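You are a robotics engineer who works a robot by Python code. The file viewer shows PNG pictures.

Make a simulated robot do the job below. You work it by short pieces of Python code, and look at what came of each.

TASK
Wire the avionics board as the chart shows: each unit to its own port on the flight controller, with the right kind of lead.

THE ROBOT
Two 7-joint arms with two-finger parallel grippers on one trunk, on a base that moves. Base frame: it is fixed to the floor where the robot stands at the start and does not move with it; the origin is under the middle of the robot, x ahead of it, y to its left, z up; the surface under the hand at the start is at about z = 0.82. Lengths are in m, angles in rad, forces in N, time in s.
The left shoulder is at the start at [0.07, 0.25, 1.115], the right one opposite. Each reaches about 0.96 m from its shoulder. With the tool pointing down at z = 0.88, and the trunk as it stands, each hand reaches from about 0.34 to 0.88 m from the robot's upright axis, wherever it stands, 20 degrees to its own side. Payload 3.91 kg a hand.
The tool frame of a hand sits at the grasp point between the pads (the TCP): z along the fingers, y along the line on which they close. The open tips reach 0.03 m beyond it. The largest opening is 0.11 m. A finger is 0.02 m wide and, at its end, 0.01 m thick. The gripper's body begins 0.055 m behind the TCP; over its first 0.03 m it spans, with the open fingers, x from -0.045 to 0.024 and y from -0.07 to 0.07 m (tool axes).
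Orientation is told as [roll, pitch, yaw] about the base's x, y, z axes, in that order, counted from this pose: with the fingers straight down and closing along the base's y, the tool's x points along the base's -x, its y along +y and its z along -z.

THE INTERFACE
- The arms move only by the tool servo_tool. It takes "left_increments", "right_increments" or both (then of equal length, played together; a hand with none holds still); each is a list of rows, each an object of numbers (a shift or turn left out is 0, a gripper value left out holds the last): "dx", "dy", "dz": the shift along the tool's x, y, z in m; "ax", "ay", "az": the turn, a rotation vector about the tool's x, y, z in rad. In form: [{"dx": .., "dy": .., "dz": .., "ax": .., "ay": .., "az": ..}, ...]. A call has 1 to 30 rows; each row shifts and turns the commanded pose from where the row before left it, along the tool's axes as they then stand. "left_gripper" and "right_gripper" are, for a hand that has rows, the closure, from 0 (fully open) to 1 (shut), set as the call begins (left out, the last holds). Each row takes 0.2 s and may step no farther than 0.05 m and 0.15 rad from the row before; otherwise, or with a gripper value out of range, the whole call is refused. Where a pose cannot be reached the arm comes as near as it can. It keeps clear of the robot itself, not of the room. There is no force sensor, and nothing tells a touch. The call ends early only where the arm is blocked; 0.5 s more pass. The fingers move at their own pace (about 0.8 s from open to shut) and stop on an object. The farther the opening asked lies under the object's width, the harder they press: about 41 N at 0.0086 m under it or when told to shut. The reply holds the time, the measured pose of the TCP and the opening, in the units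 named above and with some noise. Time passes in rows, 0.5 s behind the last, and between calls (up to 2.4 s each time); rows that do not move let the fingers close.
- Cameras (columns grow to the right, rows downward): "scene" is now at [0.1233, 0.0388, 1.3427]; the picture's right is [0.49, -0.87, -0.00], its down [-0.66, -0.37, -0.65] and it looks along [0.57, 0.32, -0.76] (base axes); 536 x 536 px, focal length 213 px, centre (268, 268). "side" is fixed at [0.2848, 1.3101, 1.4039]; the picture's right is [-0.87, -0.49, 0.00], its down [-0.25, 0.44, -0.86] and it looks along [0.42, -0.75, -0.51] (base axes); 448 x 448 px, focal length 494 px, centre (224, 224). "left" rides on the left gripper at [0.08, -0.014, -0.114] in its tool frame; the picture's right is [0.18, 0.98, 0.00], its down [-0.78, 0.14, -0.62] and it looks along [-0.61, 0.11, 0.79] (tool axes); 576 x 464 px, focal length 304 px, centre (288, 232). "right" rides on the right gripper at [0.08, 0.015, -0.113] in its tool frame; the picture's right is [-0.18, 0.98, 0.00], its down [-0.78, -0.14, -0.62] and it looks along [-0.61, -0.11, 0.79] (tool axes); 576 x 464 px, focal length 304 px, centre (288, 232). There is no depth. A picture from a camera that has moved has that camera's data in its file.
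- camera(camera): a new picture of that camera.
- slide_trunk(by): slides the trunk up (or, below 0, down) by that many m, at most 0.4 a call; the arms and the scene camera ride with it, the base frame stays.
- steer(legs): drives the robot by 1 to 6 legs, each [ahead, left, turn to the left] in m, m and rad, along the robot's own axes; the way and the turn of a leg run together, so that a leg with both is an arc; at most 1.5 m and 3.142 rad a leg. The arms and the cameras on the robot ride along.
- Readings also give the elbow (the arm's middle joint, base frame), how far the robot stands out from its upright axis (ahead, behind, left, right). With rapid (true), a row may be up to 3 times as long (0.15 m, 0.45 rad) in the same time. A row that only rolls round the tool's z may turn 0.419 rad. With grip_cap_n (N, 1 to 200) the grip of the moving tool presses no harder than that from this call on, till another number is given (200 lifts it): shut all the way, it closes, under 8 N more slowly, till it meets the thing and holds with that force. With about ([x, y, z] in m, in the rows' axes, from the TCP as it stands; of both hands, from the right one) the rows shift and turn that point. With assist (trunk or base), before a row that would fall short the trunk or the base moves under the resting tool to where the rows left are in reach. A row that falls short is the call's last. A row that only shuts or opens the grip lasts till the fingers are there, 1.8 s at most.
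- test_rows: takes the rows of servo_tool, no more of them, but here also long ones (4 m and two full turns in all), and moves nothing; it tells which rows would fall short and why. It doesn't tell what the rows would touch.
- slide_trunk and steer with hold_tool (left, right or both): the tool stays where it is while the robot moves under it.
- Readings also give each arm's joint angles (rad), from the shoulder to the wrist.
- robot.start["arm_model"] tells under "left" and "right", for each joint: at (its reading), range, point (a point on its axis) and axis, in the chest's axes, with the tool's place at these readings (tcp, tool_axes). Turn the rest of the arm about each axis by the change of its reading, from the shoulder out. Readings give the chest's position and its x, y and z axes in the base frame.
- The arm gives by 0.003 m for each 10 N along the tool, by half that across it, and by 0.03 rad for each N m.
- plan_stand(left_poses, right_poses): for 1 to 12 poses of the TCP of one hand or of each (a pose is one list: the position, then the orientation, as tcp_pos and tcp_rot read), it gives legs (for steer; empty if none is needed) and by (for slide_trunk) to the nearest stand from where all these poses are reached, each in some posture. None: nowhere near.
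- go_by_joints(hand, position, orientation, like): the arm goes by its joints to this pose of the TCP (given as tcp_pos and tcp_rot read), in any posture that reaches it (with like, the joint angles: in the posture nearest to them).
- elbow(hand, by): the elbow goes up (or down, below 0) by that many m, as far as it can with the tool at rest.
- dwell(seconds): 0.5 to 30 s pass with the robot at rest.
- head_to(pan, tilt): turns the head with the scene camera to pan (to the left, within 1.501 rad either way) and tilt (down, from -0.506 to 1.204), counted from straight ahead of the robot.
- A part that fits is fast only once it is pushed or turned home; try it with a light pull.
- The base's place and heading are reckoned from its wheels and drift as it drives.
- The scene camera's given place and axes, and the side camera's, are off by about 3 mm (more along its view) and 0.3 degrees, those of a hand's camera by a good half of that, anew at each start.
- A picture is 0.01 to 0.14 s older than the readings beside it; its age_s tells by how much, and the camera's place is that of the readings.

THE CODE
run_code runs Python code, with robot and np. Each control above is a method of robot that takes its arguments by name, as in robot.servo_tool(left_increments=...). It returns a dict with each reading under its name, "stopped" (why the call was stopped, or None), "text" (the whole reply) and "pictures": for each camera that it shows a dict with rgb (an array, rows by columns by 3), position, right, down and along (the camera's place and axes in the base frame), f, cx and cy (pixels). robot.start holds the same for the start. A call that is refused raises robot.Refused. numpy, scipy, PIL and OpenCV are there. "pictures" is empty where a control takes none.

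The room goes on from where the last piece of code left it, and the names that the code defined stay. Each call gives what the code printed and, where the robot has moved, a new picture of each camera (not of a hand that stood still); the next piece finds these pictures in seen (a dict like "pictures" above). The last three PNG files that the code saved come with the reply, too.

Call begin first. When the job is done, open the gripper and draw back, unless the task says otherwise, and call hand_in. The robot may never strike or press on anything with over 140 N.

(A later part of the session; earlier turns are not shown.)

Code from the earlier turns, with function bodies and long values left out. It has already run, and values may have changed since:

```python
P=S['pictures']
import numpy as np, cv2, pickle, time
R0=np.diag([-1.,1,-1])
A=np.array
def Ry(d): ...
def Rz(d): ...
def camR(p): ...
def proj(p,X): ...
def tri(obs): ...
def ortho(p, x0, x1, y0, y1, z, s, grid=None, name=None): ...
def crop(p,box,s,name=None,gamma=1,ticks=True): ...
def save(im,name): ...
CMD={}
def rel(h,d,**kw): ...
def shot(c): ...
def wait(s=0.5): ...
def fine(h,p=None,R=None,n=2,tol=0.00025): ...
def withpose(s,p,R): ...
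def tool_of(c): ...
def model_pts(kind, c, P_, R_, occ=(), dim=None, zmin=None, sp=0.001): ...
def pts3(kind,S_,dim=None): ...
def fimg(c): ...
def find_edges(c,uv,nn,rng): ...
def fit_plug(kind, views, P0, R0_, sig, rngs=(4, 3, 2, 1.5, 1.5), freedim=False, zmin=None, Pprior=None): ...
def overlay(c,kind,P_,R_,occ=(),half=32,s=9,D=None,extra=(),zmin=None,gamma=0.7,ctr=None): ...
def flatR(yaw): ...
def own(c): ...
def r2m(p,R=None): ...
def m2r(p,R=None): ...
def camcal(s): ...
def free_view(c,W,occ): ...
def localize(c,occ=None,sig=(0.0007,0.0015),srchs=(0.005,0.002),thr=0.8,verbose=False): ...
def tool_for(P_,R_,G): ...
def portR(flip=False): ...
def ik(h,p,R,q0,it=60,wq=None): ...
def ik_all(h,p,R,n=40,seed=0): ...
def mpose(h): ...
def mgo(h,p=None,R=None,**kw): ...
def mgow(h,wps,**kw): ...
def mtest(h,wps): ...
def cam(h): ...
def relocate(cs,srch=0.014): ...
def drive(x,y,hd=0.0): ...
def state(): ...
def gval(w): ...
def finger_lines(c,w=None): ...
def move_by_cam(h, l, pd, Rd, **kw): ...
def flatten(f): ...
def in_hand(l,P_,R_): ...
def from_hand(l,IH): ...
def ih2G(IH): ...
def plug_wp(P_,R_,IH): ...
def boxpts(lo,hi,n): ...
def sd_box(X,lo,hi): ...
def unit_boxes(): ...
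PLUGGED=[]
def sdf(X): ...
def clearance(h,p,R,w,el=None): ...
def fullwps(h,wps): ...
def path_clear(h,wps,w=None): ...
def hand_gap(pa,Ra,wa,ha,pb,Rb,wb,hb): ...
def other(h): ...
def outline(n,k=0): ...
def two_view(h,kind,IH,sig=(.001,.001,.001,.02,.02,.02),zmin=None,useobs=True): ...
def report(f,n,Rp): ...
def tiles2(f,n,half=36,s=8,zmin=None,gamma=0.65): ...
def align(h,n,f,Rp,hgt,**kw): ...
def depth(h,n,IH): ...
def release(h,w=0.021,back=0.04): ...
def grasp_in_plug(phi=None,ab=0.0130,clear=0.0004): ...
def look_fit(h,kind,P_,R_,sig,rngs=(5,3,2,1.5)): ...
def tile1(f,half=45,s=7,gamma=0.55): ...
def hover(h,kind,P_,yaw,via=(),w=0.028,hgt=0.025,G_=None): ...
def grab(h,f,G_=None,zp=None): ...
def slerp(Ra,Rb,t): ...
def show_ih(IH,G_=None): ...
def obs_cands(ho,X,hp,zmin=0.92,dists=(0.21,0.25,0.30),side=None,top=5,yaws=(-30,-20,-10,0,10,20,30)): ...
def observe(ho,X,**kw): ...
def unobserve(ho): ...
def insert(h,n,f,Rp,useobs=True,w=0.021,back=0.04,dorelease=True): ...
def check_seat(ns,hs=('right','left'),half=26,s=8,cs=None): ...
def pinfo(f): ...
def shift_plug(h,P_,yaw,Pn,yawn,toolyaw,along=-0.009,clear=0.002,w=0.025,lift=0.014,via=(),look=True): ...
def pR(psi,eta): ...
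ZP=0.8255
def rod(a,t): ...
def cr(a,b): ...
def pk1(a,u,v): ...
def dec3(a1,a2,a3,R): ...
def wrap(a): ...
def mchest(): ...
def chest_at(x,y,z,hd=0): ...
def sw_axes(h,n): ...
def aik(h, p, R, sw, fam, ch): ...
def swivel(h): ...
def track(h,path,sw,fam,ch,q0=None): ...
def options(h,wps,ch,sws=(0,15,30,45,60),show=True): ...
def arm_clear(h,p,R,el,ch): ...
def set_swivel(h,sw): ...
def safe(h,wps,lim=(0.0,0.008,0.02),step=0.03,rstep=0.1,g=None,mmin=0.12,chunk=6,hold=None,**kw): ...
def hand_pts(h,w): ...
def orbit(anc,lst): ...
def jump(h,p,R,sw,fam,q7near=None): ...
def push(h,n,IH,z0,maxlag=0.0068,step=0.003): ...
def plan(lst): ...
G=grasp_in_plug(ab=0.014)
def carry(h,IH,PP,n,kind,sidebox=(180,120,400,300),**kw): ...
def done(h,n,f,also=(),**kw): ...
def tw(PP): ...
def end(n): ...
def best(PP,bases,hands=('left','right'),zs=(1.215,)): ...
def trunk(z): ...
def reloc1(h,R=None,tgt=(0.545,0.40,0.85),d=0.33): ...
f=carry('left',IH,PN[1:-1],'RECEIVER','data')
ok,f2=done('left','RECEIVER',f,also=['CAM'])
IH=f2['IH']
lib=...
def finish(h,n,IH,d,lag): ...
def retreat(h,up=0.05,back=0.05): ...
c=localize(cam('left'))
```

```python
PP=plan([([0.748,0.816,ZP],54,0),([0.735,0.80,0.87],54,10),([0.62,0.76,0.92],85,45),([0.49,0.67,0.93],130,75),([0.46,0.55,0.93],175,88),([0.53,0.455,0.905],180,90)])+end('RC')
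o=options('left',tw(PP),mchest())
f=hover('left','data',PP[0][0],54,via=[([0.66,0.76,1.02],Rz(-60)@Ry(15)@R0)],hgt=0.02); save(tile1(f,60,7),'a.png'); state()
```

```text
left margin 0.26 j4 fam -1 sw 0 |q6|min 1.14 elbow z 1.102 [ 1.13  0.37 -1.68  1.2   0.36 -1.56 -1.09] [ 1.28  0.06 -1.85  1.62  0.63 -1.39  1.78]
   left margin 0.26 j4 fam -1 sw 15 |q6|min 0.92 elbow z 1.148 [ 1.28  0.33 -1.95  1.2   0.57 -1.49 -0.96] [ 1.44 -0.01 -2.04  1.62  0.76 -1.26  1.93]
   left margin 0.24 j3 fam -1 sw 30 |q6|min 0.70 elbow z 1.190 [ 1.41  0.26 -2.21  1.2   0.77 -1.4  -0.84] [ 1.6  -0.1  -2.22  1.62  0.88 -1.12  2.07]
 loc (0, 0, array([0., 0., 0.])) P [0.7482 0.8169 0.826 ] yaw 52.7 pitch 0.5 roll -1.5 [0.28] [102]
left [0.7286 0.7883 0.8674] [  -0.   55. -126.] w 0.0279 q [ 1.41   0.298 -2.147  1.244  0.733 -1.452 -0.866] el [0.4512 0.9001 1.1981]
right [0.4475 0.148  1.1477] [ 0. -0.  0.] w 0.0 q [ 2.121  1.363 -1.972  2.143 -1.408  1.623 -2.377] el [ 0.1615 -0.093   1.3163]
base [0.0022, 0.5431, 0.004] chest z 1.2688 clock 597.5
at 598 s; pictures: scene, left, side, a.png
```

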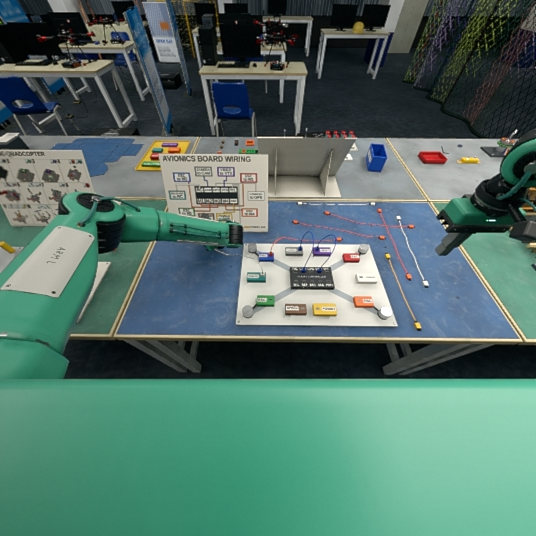

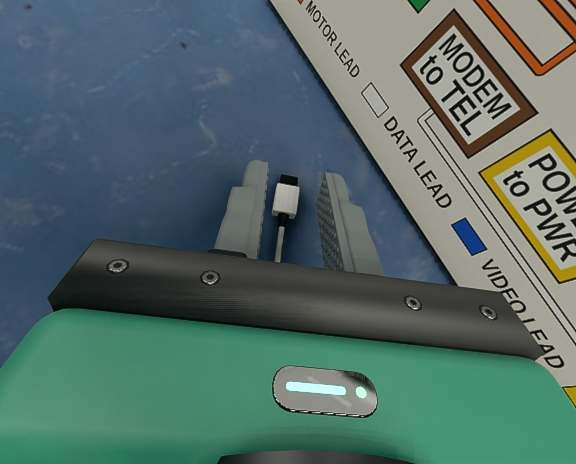

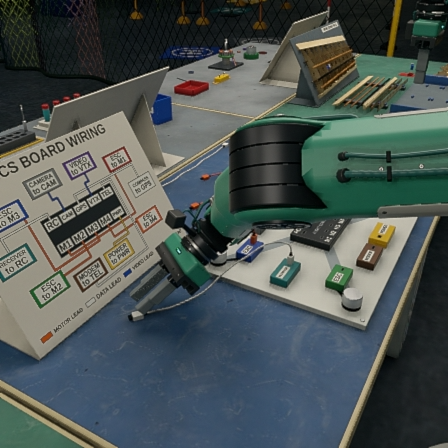

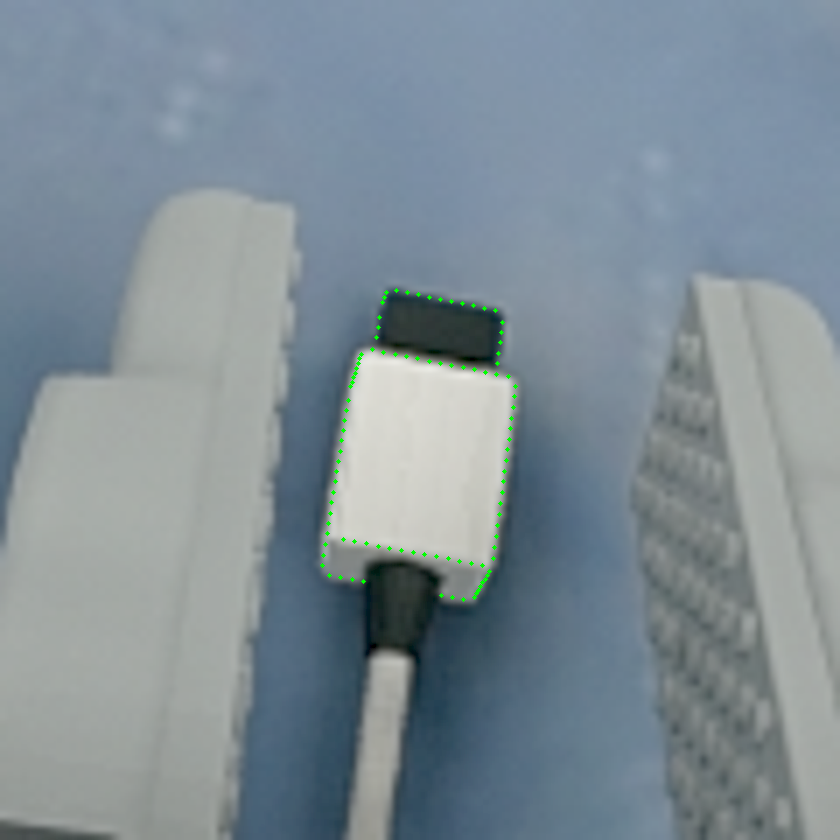

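```python
f,IH=grab('left',f,zp=0.8260)
f=carry('left',IH,PP[1:-1],'RC','data')
crop(shot('scene'),(200,190,420,340),5,'c.png',0.8)
```

```text
loc (0, 0, array([0., 0., 0.])) P [0.7479 0.8163 0.8261] yaw 52.5 pitch 0.2 roll -0.6 [0.27] [100]
 at grasp off mm [ 0.67 -0.5   0.41]
 width 0.0125
 loc (0, 0, array([0., 0., 0.])) P [0.7494 0.8164 0.8261] yaw 52.6 pitch 0.3 roll 0.0 [0.31] [45]
  plug off nominal grip (u,w,a) mm [-0.29  0.34  0.96] turn deg [-0.15  0.56  0.15]
left [0.5571 0.4448 0.9051] [ -0. -35.   0.] w 0.0125 q [ 1.449  0.016 -1.997  1.655  0.759 -1.306  1.918] el [0.4671 0.7841 1.2122]
right [0.4475 0.1479 1.1477] [ 0. -0.  0.] w 0.0 q [ 2.14   1.36  -1.993  2.143 -1.405  1.62  -2.375] el [ 0.1626 -0.0915  1.3171]
base [0.0022, 0.5431, 0.004] chest z 1.2698 clock 619.9
 loc [(13, 0.04, array([-1.12, -0.11,  0.25, -0.45,  0.69,  0.78]))] rms [0.39] n [47]
 front-port mm [ 0.92  0.67 21.06] tip [ 0.9   0.68 13.56] tilt deg [0.06 0.13 0.29]
  plug off nominal grip (u,w,a) mm [-0.4   0.43  1.12] turn deg [-0.27  0.45  0.13]
at 620 s; pictures: scene, left, side, a.png, b.png, c.png
```

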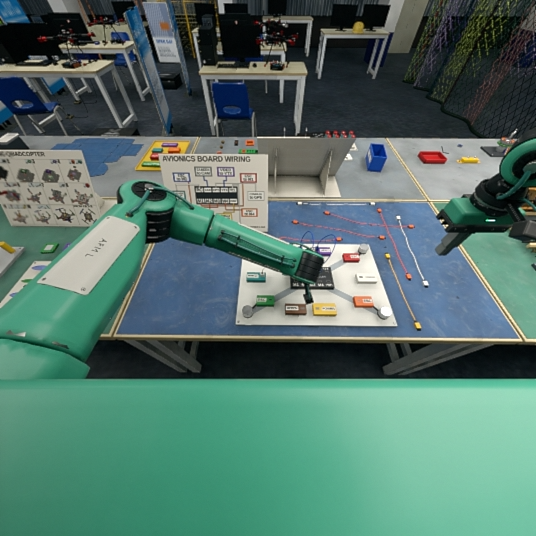

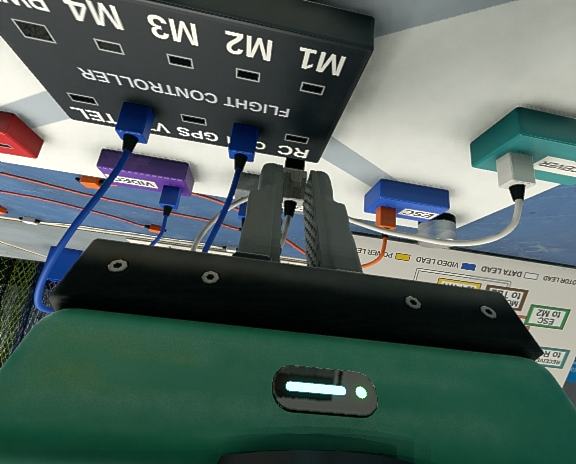

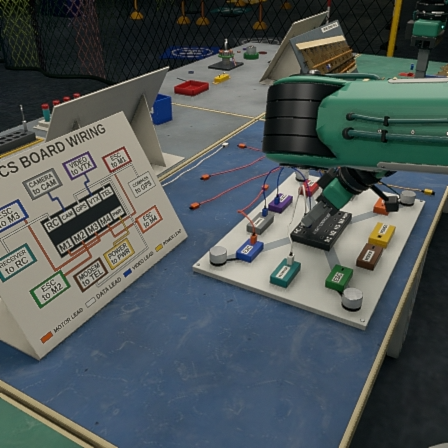

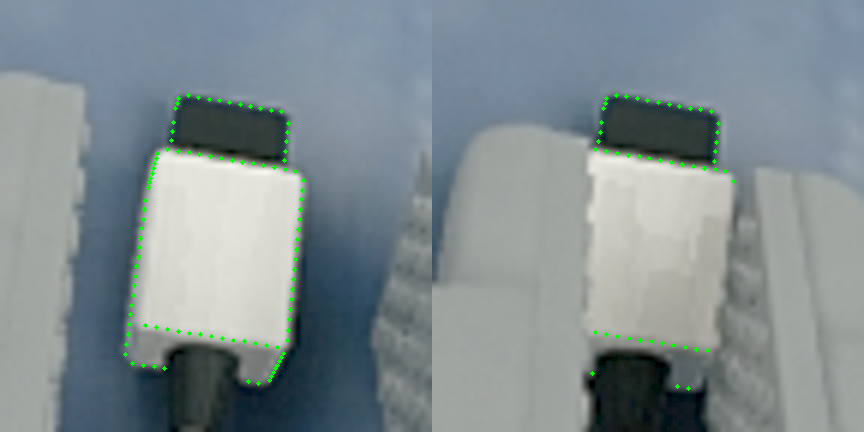

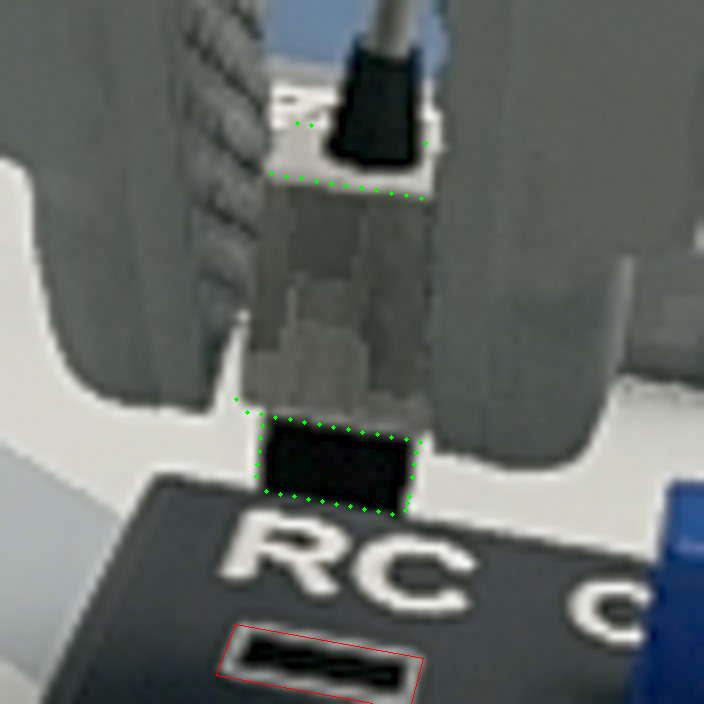

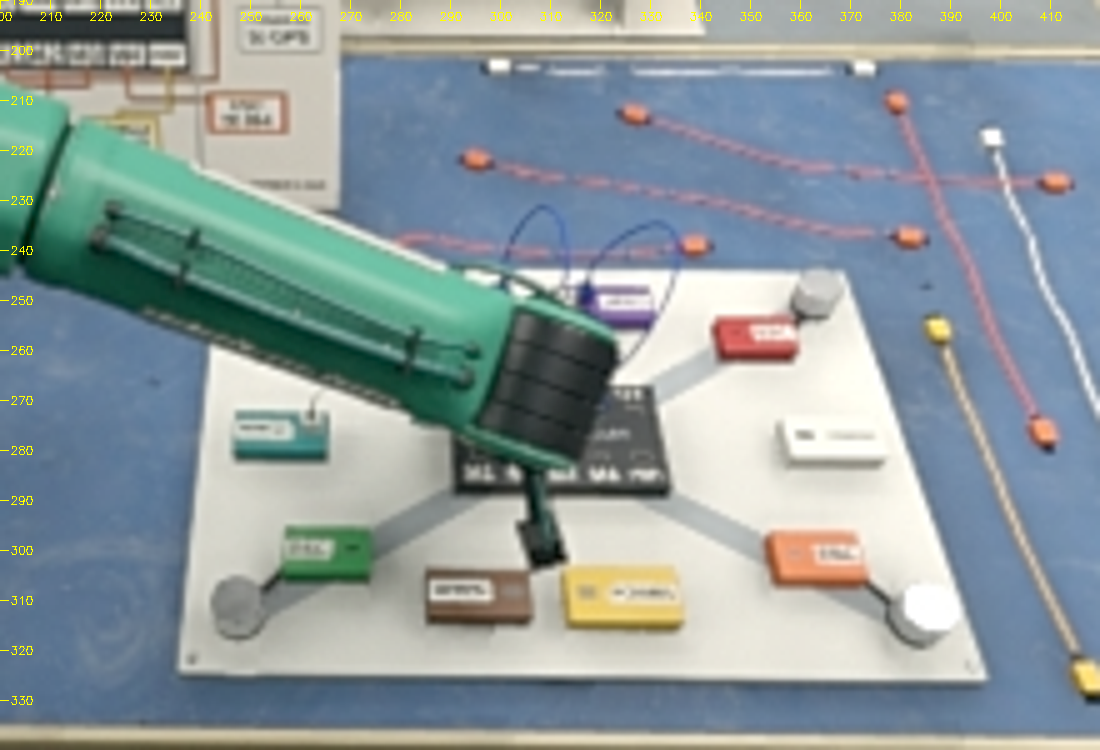

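```python
ok,f2=done('left','RC',f,also=['CAM','RECEIVER'],w=0.0185)
```

```text
loc [(12, 0.03, array([-0.1 , -0.53,  0.01,  0.06,  0.07,  0.  ]))] rms [0.4] n [46]
 front-port mm [0.3  0.28 9.23] tip [0.3  0.24 1.73] tilt deg [-0.26 -0.07 -0.19]
  plug off nominal grip (u,w,a) mm [-0.36  0.45  0.99] turn deg [-0.28  0.53  0.18]
    (6.2, [0.41, 0.44, 6.47], 12)
    (3.2, [0.45, 0.27, 4.91], 12)
    (0.2, [0.48, 0.07, 1.85], 11)
    (-2.8, [0.47, -0.02, -0.14], 12)
    (-4.3, [0.44, -0.03, -0.47], 12)
    (-5.8, [0.45, -0.04, -0.57], 12)
    (-7.3, [0.45, -0.07, -0.61], 11)
    (-8.2, [0.43, -0.07, -0.64], 11)
 loc [(11, 0.05, array([-0.15,  0.24,  0.16,  0.48,  0.68,  0.36]))] rms [0.72] n [14]
 front-port mm [ 0.44 -0.07 -0.59] tip [ 0.61 -0.1  -8.09] tilt deg [-0.24 -1.34 -0.13]
  plug off nominal grip (u,w,a) mm [-0.36  0.45  0.94] turn deg [-0.28  0.51  0.18]
 unloaded [ 0.48 -0.07 -0.63]
True
[(15, 0.04)]
RC [-0.01  0.09 -1.03] [0.57] [54]
CAM [-0.02 -0.25 -0.51] [0.37] [56]
RECEIVER [ 0.26 -0.29 -0.85] [0.51] [72]
at 636 s; pictures: scene, left, side, a.png, b.png
```

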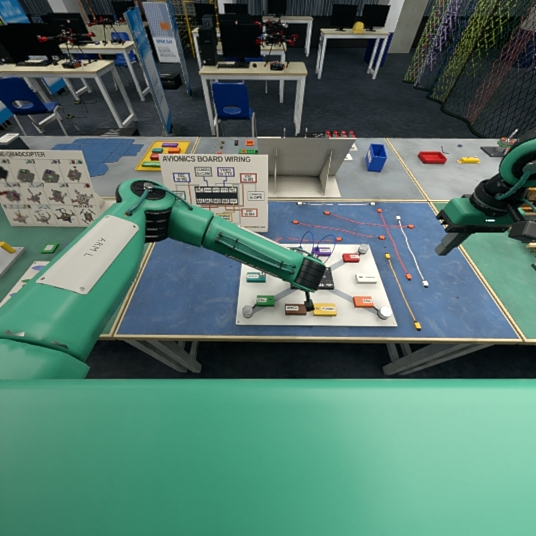

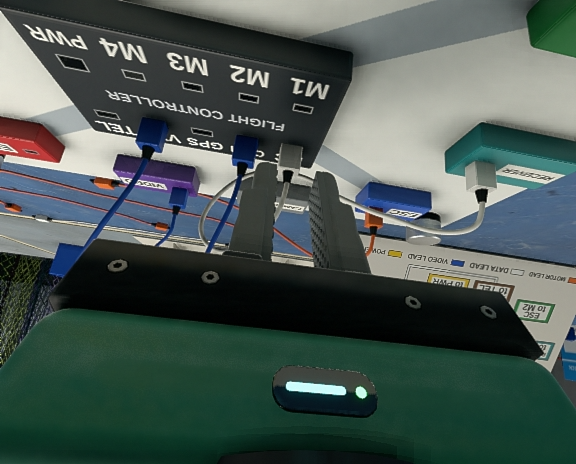

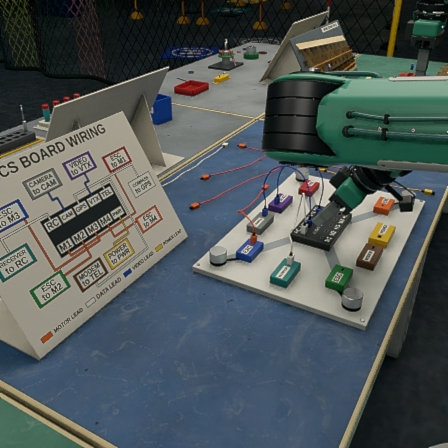

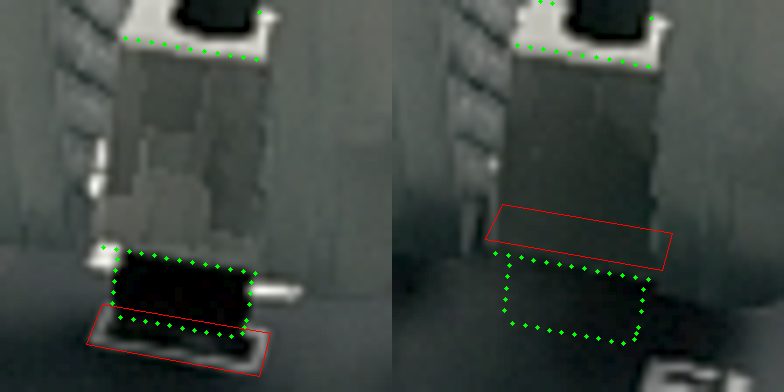

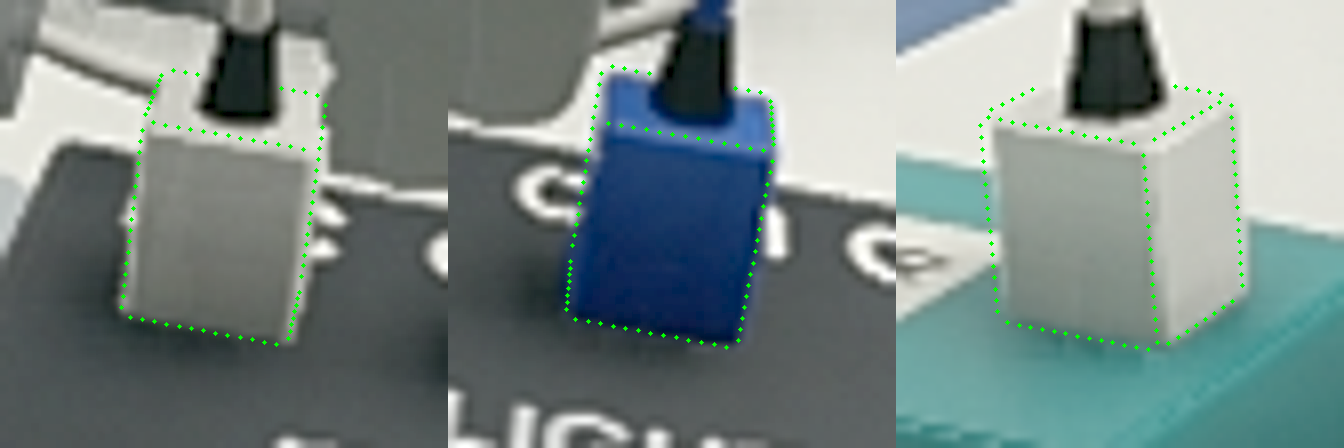

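```python
safe('left',[retreat('left'),([0.50,0.46,1.12],Ry(5)@R0)]); mgo('left',g=0); wait()
c=localize(cam('left')); print(c['loc']); save(crop(c,(0,0,576,290),2.4,None,0.8,False)[::-1,::-1].copy(),'a.png')
safe('left',[([0.42,0.92,1.15],R0)],g=1)
P1=plan([([0.955,0.012,ZP],0,0),([0.94,0.012,0.88],0,10),([0.80,0.012,1.04],-20,45),([0.62,0.015,1.13],-60,75),([0.55,0.03,1.20],-90,90)])
P2=plan([([0.45,0.45,1.20],-90,90),([0.47,0.78,1.15],-90,90),([0.47,0.76,1.04],-90,90),([0.465,0.62,0.93],-100,90),([0.46,0.55,0.90],-170,90)])+end('green')
best(P1,[(0.1,0.2),(0.15,0.2),(0.1,0.3),(0.15,0.3),(0.2,0.3)],hands=('right',),zs=(1.215,1.27))
print(); best(P2,[(0.0,0.5),(0.0,0.6),(-0.08,0.6),(-0.08,0.5),(0.0,0.7)],hands=('right',),zs=(1.215,1.27,1.35))
```

```text
(28, 0.05, array([-0.57, -0.22, -0.71,  0.2 ,  0.78,  1.32]), ['CAMERA', 'COMPASS', 'FC', 'MODEM', 'POWER', 'RECEIVER', 'blue', 'green', 'orange', 'red'])
(0.1, 0.2) 1.215 right  | m 0.10 j5 fam 1 sw 30 q6 0.64 ez 1.17 n0 | m 0.39 j5 fam -1 sw 15 q6 0.70 ez 1.13 n3
(0.1, 0.2) 1.27 right  | m 0.36 j4 fam -1 sw 0 q6 0.67 ez 1.10 n3
(0.15, 0.2) 1.215 right  | m 0.29 j4 fam -1 sw 0 q6 0.85 ez 1.08 n2
(0.15, 0.2) 1.27 right  | m 0.22 j4 fam -1 sw 0 q6 0.78 ez 1.10 n3
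(0.1, 0.3) 1.215 right  | m 0.07 j5 fam 1 sw 0 q6 0.62 ez 1.08 n0 | m 0.35 j6 fam -1 sw 0 q6 0.62 ez 1.08 n2
(0.1, 0.3) 1.27 right  | m 0.42 j6 fam -1 sw 0 q6 0.54 ez 1.10 n3
(0.15, 0.3) 1.215 right  | m 0.36 j4 fam -1 sw 0 q6 0.71 ez 1.08 n2
(0.15, 0.3) 1.27 right  | m 0.30 j4 fam -1 sw 0 q6 0.64 ez 1.10 n3
(0.2, 0.3) 1.215 right  | m 0.24 j4 fam -1 sw 0 q6 0.79 ez 1.08 n2
(0.2, 0.3) 1.27 right  | m 0.18 j4 fam -1 sw 0 q6 0.73 ez 1.10 n3

(0.0, 0.5) 1.215 right  | m 0.36 j4 fam -1 sw 15 q6 0.66 ez 1.19 n3
(0.0, 0.5) 1.27 right  | m 0.37 j2 fam -1 sw 0 q6 0.81 ez 1.14 n3
(0.0, 0.5) 1.35 right  | m 0.32 j4 fam -1 sw 0 q6 0.71 ez 1.18 n3
(0.0, 0.6) 1.215 right  | m 0.18 j4 fam -1 sw 0 q6 0.86 ez 1.11 n3
(0.0, 0.6) 1.27 right  | m 0.25 j4 fam -1 sw 0 q6 0.80 ez 1.14 n3
(0.0, 0.6) 1.35 right  | m 0.31 j4 fam -1 sw 0 q6 0.70 ez 1.18 n2
(-0.08, 0.6) 1.215 right  | m 0.38 j4 fam -1 sw 0 q6 0.85 ez 1.12 n3
(-0.08, 0.6) 1.27 right  | m 0.44 j4 fam -1 sw 0 q6 0.79 ez 1.14 n3
(-0.08, 0.6) 1.35 right  | m 0.56 j4 fam -1 sw 0 q6 0.69 ez 1.18 n3
(-0.08, 0.5) 1.215 right  | m 0.34 j2 fam -1 sw 0 q6 0.85 ez 1.12 n3
(-0.08, 0.5) 1.27 right  | m 0.35 j2 fam -1 sw 0 q6 0.78 ez 1.14 n3
(-0.08, 0.5) 1.35 right  | m 0.35 j2 fam -1 sw 0 q6 0.68 ez 1.18 n3
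(0.0, 0.7) 1.215 right  | m 0.07 j4 fam -1 sw 0 q6 0.86 ez 1.11 n0
(0.0, 0.7) 1.27 right  | m 0.15 j4 fam -1 sw 0 q6 0.80 ez 1.13 n3
(0.0, 0.7) 1.35 right  | m 0.29 j4 fam -1 sw 0 q6 0.71 ez 1.17 n2
at 647 s; pictures: scene, left, side, a.png
```

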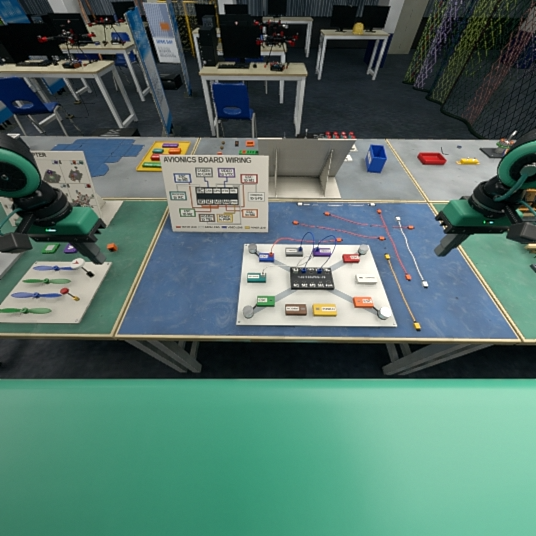

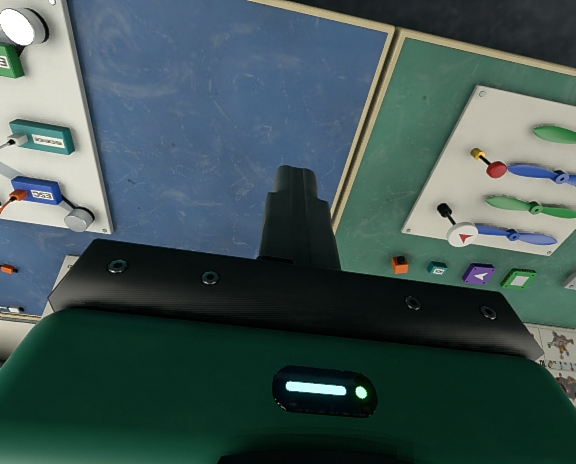

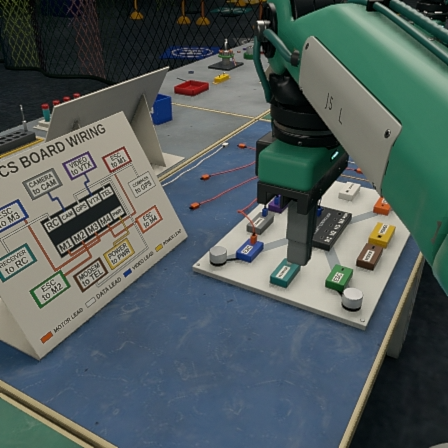

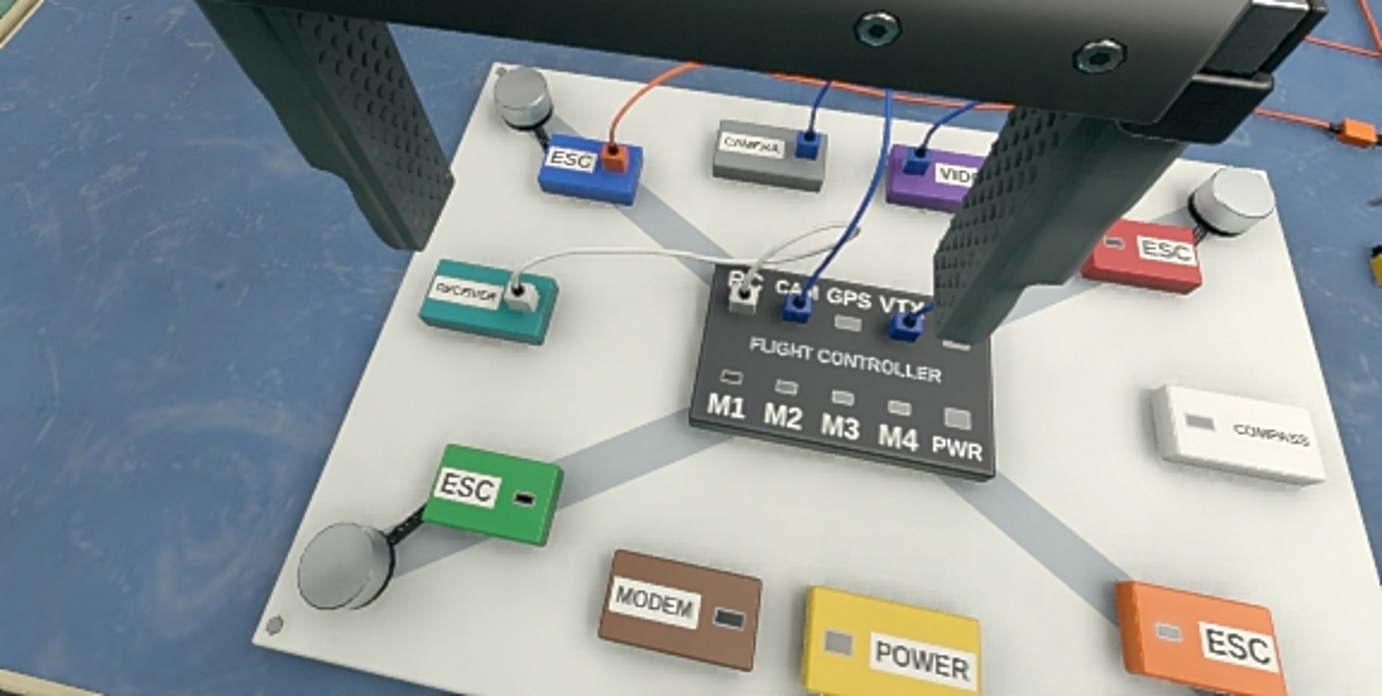

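```python
drive(0.12,0.26)
safe('left',[([0.52,0.52,1.10],Ry(5)@R0)],g=0); safe('right',[([0.52,0.16,1.10],Ry(5)@R0)],g=0); wait(); relocate([cam('left'),cam('right')])
safe('left',[([0.50,0.70,1.18],R0)],g=1); mgo('right',g=0.7)
W=tw(P1); jump('right',[0.82,0.0,1.10],W[0][1],10,-1)
f=hover('right','motor',P1[0][0],0,hgt=0.02); save(tile1(f,60,7),'a.png'); state()
```

```text
None [0.1186, 0.2666, 0.013]
(20, 0.04, array([ 0.26, -0.71, -0.25,  1.59, -1.92, -2.75]), ['CAMERA', 'FC', 'RECEIVER', 'blue', 'green', 'red'])
(18, 0.04, array([-0.97, -0.99, -0.48, -0.08,  1.52, -2.61]), ['CAMERA', 'COMPASS', 'FC', 'orange', 'red'])
WOFF {'d': array([ 0.0005, -0.0034, -0.    ]), 'yaw': np.float64(-0.27987188729966783)}
 jump [ 1.91  0.62 -1.87  2.23 -1.32  1.33 -1.61] -> [ 1.67  0.92 -1.85  1.9   0.59 -0.97 -1.74] {'finger': (0.2042, 'can'), 'body': (0.2344, 'can'), 'arm': (0.2737, 'can')} 0.321
  None [ 1.637  0.929 -1.815  1.909  0.583 -0.983 -1.759] 9
 loc (0, 0, array([0., 0., 0.])) P [0.9544 0.0109 0.8255] yaw -1.4 pitch -0.0 roll -0.1 [0.31] [51]
left [0.5    0.7003 1.1801] [-0.  0. -0.] w 0.0 q [ 1.595  1.543 -1.279  2.224  1.768 -1.822  0.696] el [0.2095 0.9127 1.2784]
right [0.9224 0.0118 0.8667] [   0.   55. -180.] w 0.0276 q [ 1.236  0.599 -1.81   1.26   0.225 -0.641 -1.553] el [ 0.513  -0.195   1.1551]
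base [0.1185, 0.2668, 0.013] chest z 1.2706 clock 668.0
at 668 s; pictures: scene, right, left, side, a.png
```

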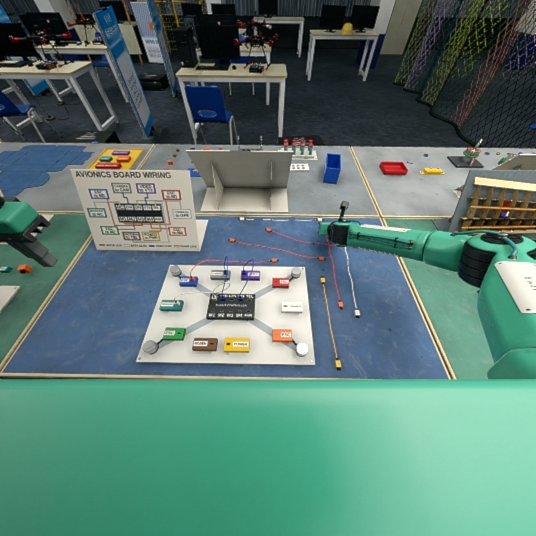

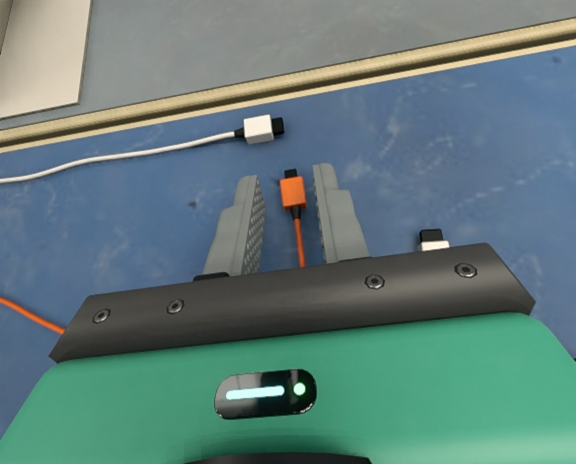

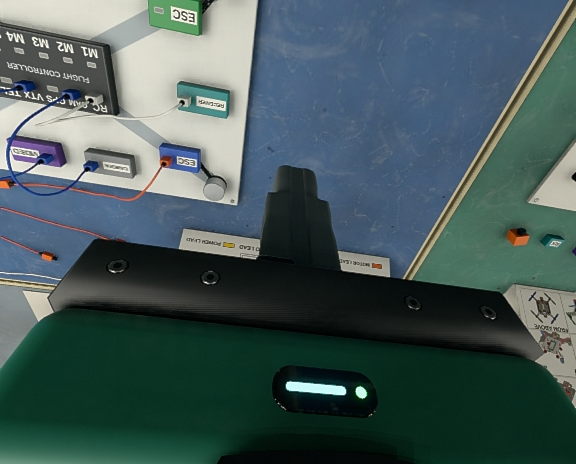

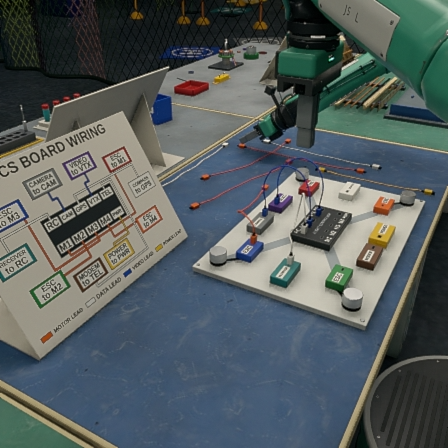

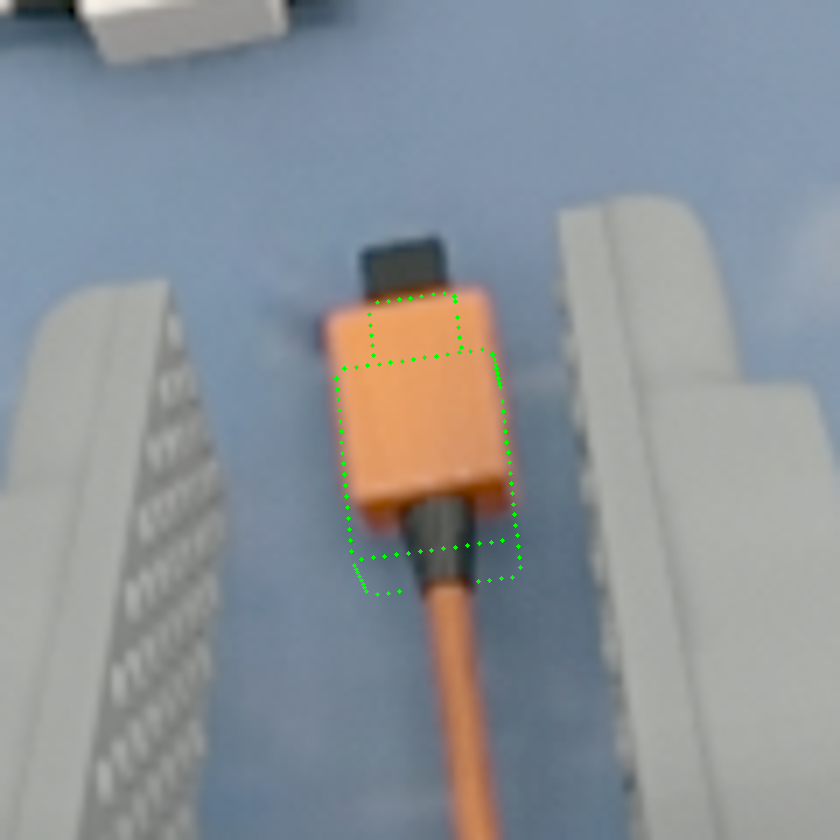

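```python
lib=r'''
def score(f):
    c,S_,q,nn,w,X=f['M'][0]; r_=((proj(c,f['P']+X@f['R'].T)-q)*nn).sum(1); return float((w*np.exp(-r_**2/0.8)).sum())
def multi_fit(h,kind,P_,R_,l=None):
    l=localize(cam(h)) if l is None else l; fs=[]
    for da in(0,-0.006,0.006):
        for dw in(0,-0.005,0.005):
            f=fit_plug(kind,[(l,own(l))],A(P_,float)+R_[:,2]*da+R_[:,1]*dw,R_,[.0004,.005,.005,.15,.02,.02],rngs=(7,4,3,2,1.5)); f['l']=l; fs.append(f)
    f=max(fs,key=score); print(' loc',l['loc'][:2],'score %.0f'%score(f),end=' '); pinfo(f); return f
def hover(h,kind,P_,yaw,via=(),w=0.028,hgt=0.02,G_=None,pre=0.075,**kw):
    G_=G if G_ is None else G_; R_=flatR(yaw); p,R=tool_for(A(P_,float),R_,G_)
    safe(h,list(via)+[(p+[0,0,pre],R)],g=gval(w),**kw); safe(h,[(p+[0,0,hgt],R)],step=0.015,**kw); fine(h); wait()
    return multi_fit(h,kind,P_,R_)
'''
exec(lib); open('lib20.py','w').write(lib)
f=multi_fit('right','motor',f['P'],flatR(-1.4))
f,IH=grab('right',f)
safe('right',[plug_wp(P_,R_,IH) for P_,R_ in P1[1:]],step=0.015,rstep=0.08); wait(2); state()
crop(shot('scene'),(250,130,480,380),4,'b.png',0.8)
```

```text
loc (0, 0) score 89 P [0.9602 0.011  0.8254] yaw 0.6 pitch -0.3 roll 0.3 [0.38] [100]
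 loc (0, 0, array([0., 0., 0.])) P [0.9602 0.012  0.8255] yaw 0.5 pitch -0.1 roll -0.2 [0.42] [99]
 at grasp off mm [-0.17 -0.5   0.42]
 width 0.0128
 loc (0, 0, array([0., 0., 0.])) P [0.9599 0.0115 0.8255] yaw 1.2 pitch -0.3 roll -0.0 [0.28] [62]
  plug off nominal grip (u,w,a) mm [-0.45  0.17 -0.07] turn deg [ 0.64 -0.33 -0.02]
left [0.4999 0.6984 1.1802] [ 0.  0. -0.] w 0.0 q [ 1.597  1.541 -1.281  2.22   1.766 -1.822  0.695] el [0.2137 0.9161 1.2772]
right [0.5502 0.0098 1.234 ] [  1. -34.  89.] w 0.0128 q [ 1.922  1.309 -1.599  2.168  2.208 -1.311 -0.684] el [ 0.3051 -0.3663  1.3122]
base [0.1185, 0.2668, 0.013] chest z 1.2695 clock 687.6
at 688 s; pictures: scene, right, side, a.png, b.png
```

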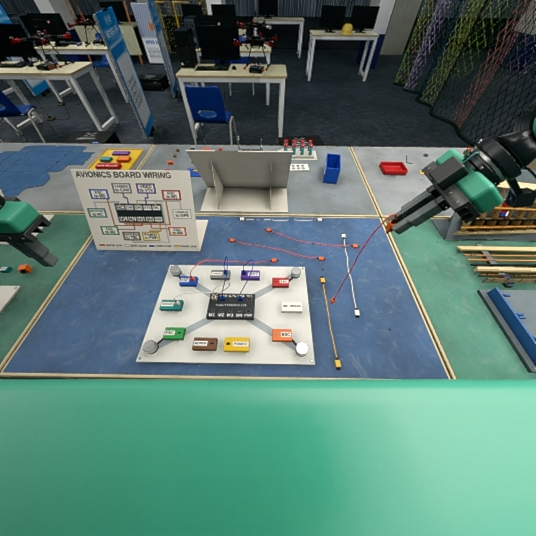

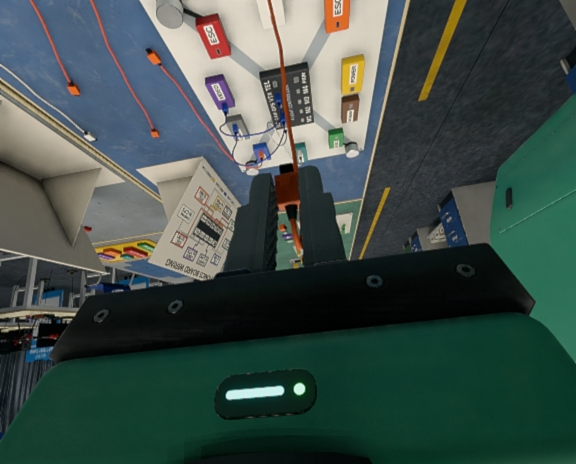

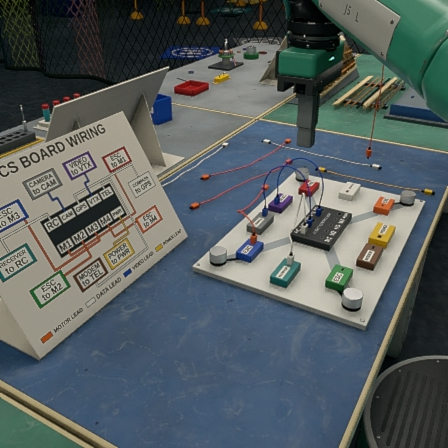

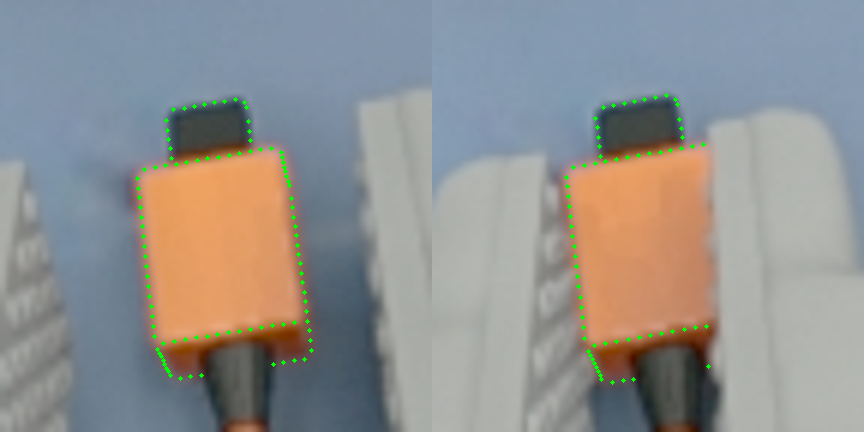

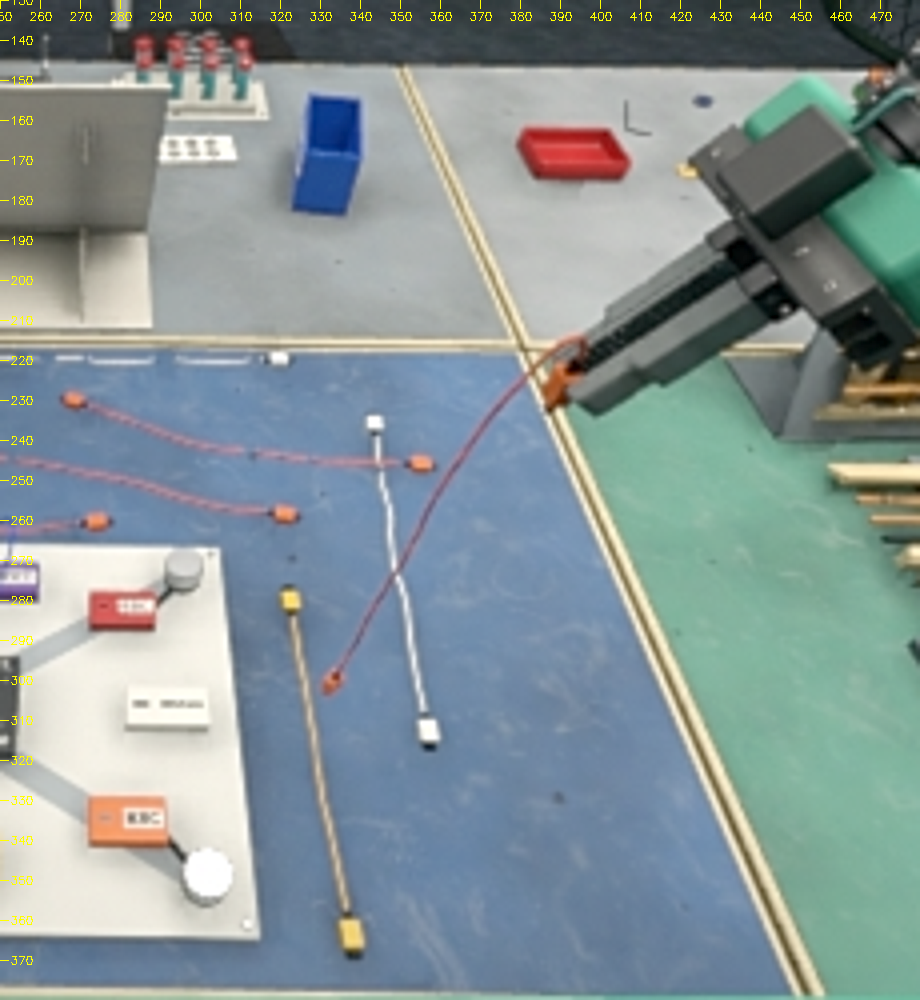

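```python
def scam():
    s=shot('scene'); return withpose(s,*r2m(s['position'],camR(s)))
SIDE=P['side']
Xh,_=tri([(scam(),333,300.5),(seen['side'],370,153)]); print(Xh,_)
drive(0.0,0.27); drive(-0.02,0.56); wait(1); state()
safe('right',[plug_wp([0.46,0.50,1.20],pR(-90,90),IH),plug_wp([0.47,0.77,1.16],pR(-90,90),IH)],step=0.015,rstep=0.08); wait(3)
crop(shot('scene'),(120,130,380,380),4,'b.png',0.8); crop(shot('side'),(100,120,448,448),3,'c.png',0.8)
```

```text
[0.5379 0.0706 0.9116] [array([-0.02, -0.53]), array([0.51, 0.4 ])]
None [0.0007, 0.2683, 0.004]
None [-0.0216, 0.5647, 0.007]
left [0.3652 0.9985 1.182 ] [ 0.  0. -0.] w 0.0 q [ 1.597  1.543 -1.279  2.224  1.765 -1.819  0.695] el [0.0756 1.2123 1.2785]
right [0.4119 0.3081 1.2338] [  1. -34.  89.] w 0.0128 q [ 1.922  1.307 -1.599  2.169  2.208 -1.309 -0.682] el [ 0.1669 -0.0686  1.3105]
base [-0.0215, 0.5646, 0.007] chest z 1.2692 clock 693.6
at 710 s; pictures: scene, right, left, side, b.png, c.png
```

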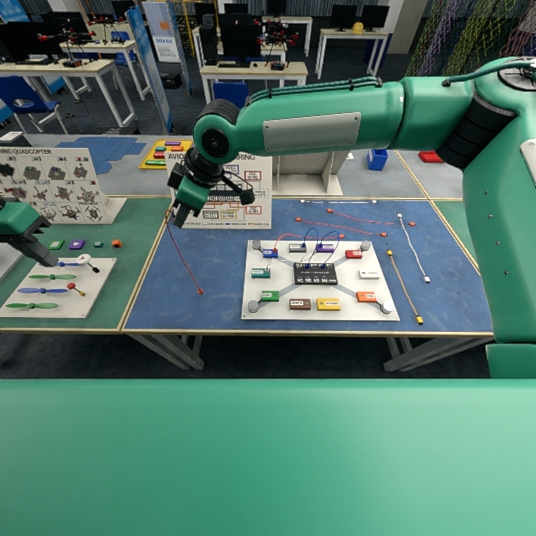

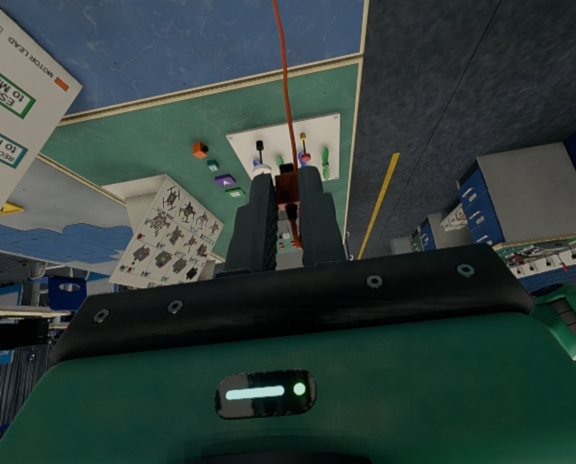

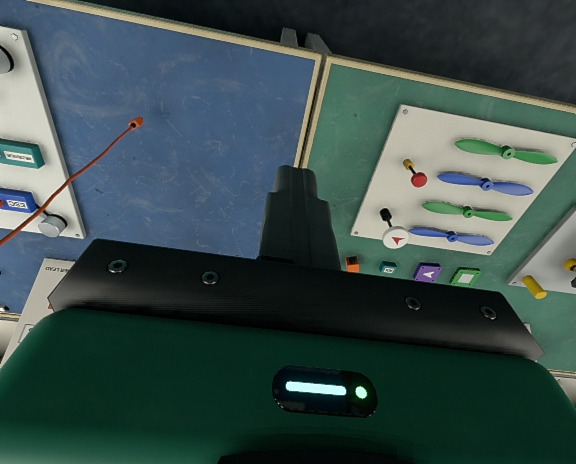

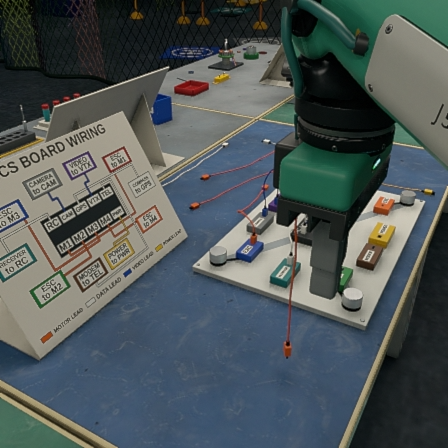

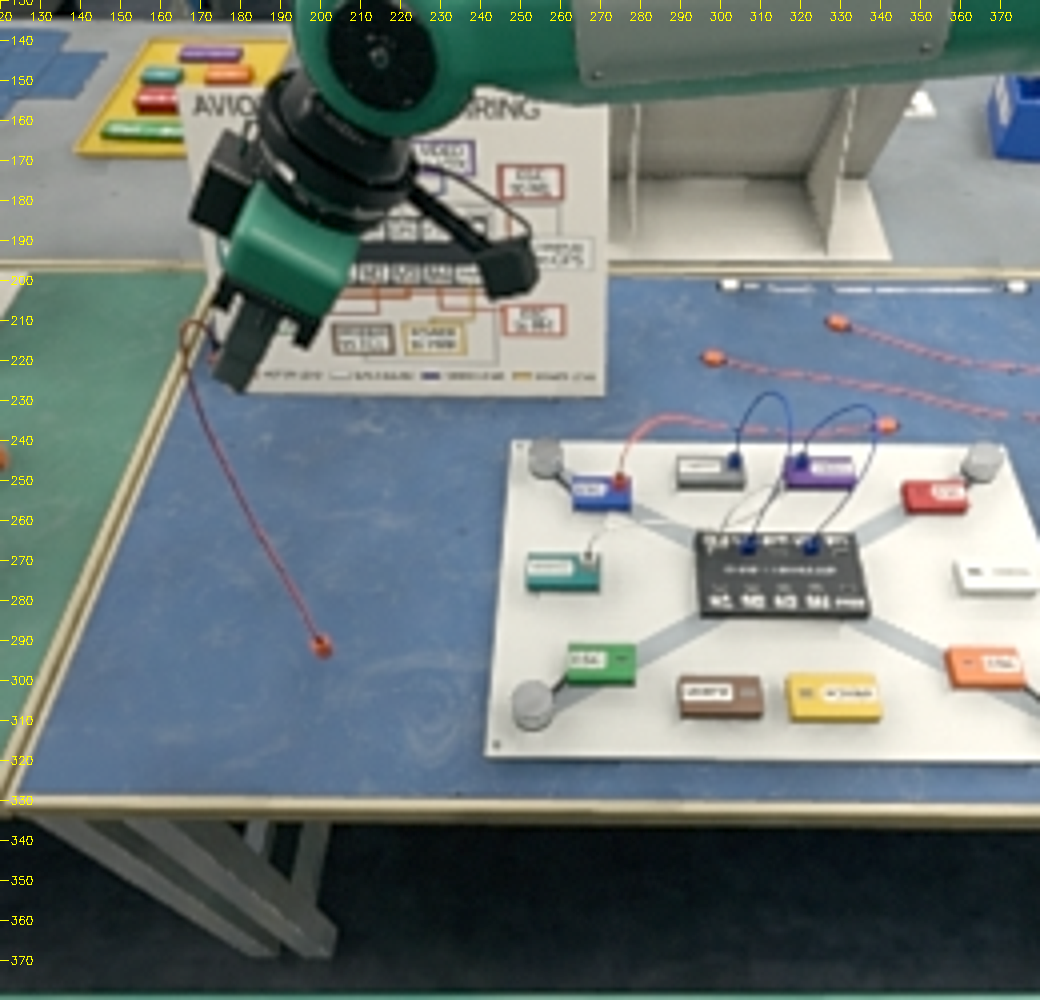

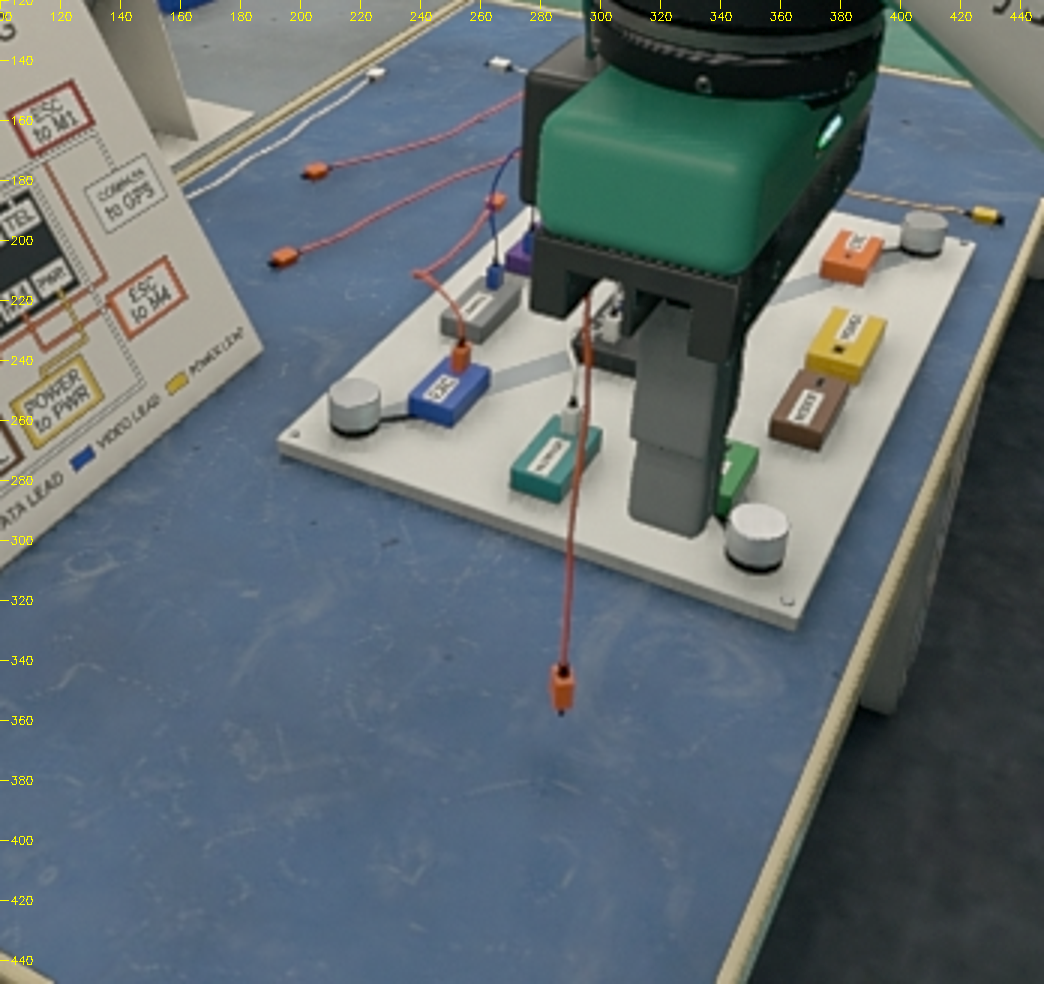

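```python
cl=cam('left'); sd=shot('side'); sc=scam()
Xh,_=tri([(cl,137,123),(sd,287.5,349),(sc,200.5,291.5)]); print(Xh,_)
save(np.hstack([crop(cl,(117,103,157,143),12,None,0.7,False),crop(sd,(268,330,308,370),12,None,0.7,False)]),'a.png')
bestf=[]
for psi in range(0,180,20):
    f_=fit_plug('motor',[(cl,[]),(sd,[])],Xh-[0,0,0.009],pR(psi,90),[.003,.003,.003,.1,.1,.2],rngs=(4,3,2,1.5)); u=f_['R'][:,0]
    print(psi,round(np.degrees(np.arctan2(u[1],u[0]))),f_['rms'],f_['n'],round(score(f_),1))
```

```text
[0.4615 0.7933 0.866 ] [array([-2.96, -0.93]), array([1.8, 4.4]), array([-0.1, -1.9])]
0 21 [0.81, 0.42] [69, 40] 39.9
20 25 [0.68, 0.66] [75, 38] 48.4
40 33 [0.47, 0.8] [79, 30] 63.2
60 36 [0.5, 0.25] [81, 25] 59.9
80 39 [0.66, 0.59] [52, 56] 35.1
100 117 [0.7, 0.86] [43, 37] 27.0
120 139 [0.71, 0.47] [55, 43] 41.7
140 135 [0.34, 0.67] [49, 39] 41.4
160 163 [0.59, 0.6] [51, 37] 36.9
at 710 s; pictures: a.png
```

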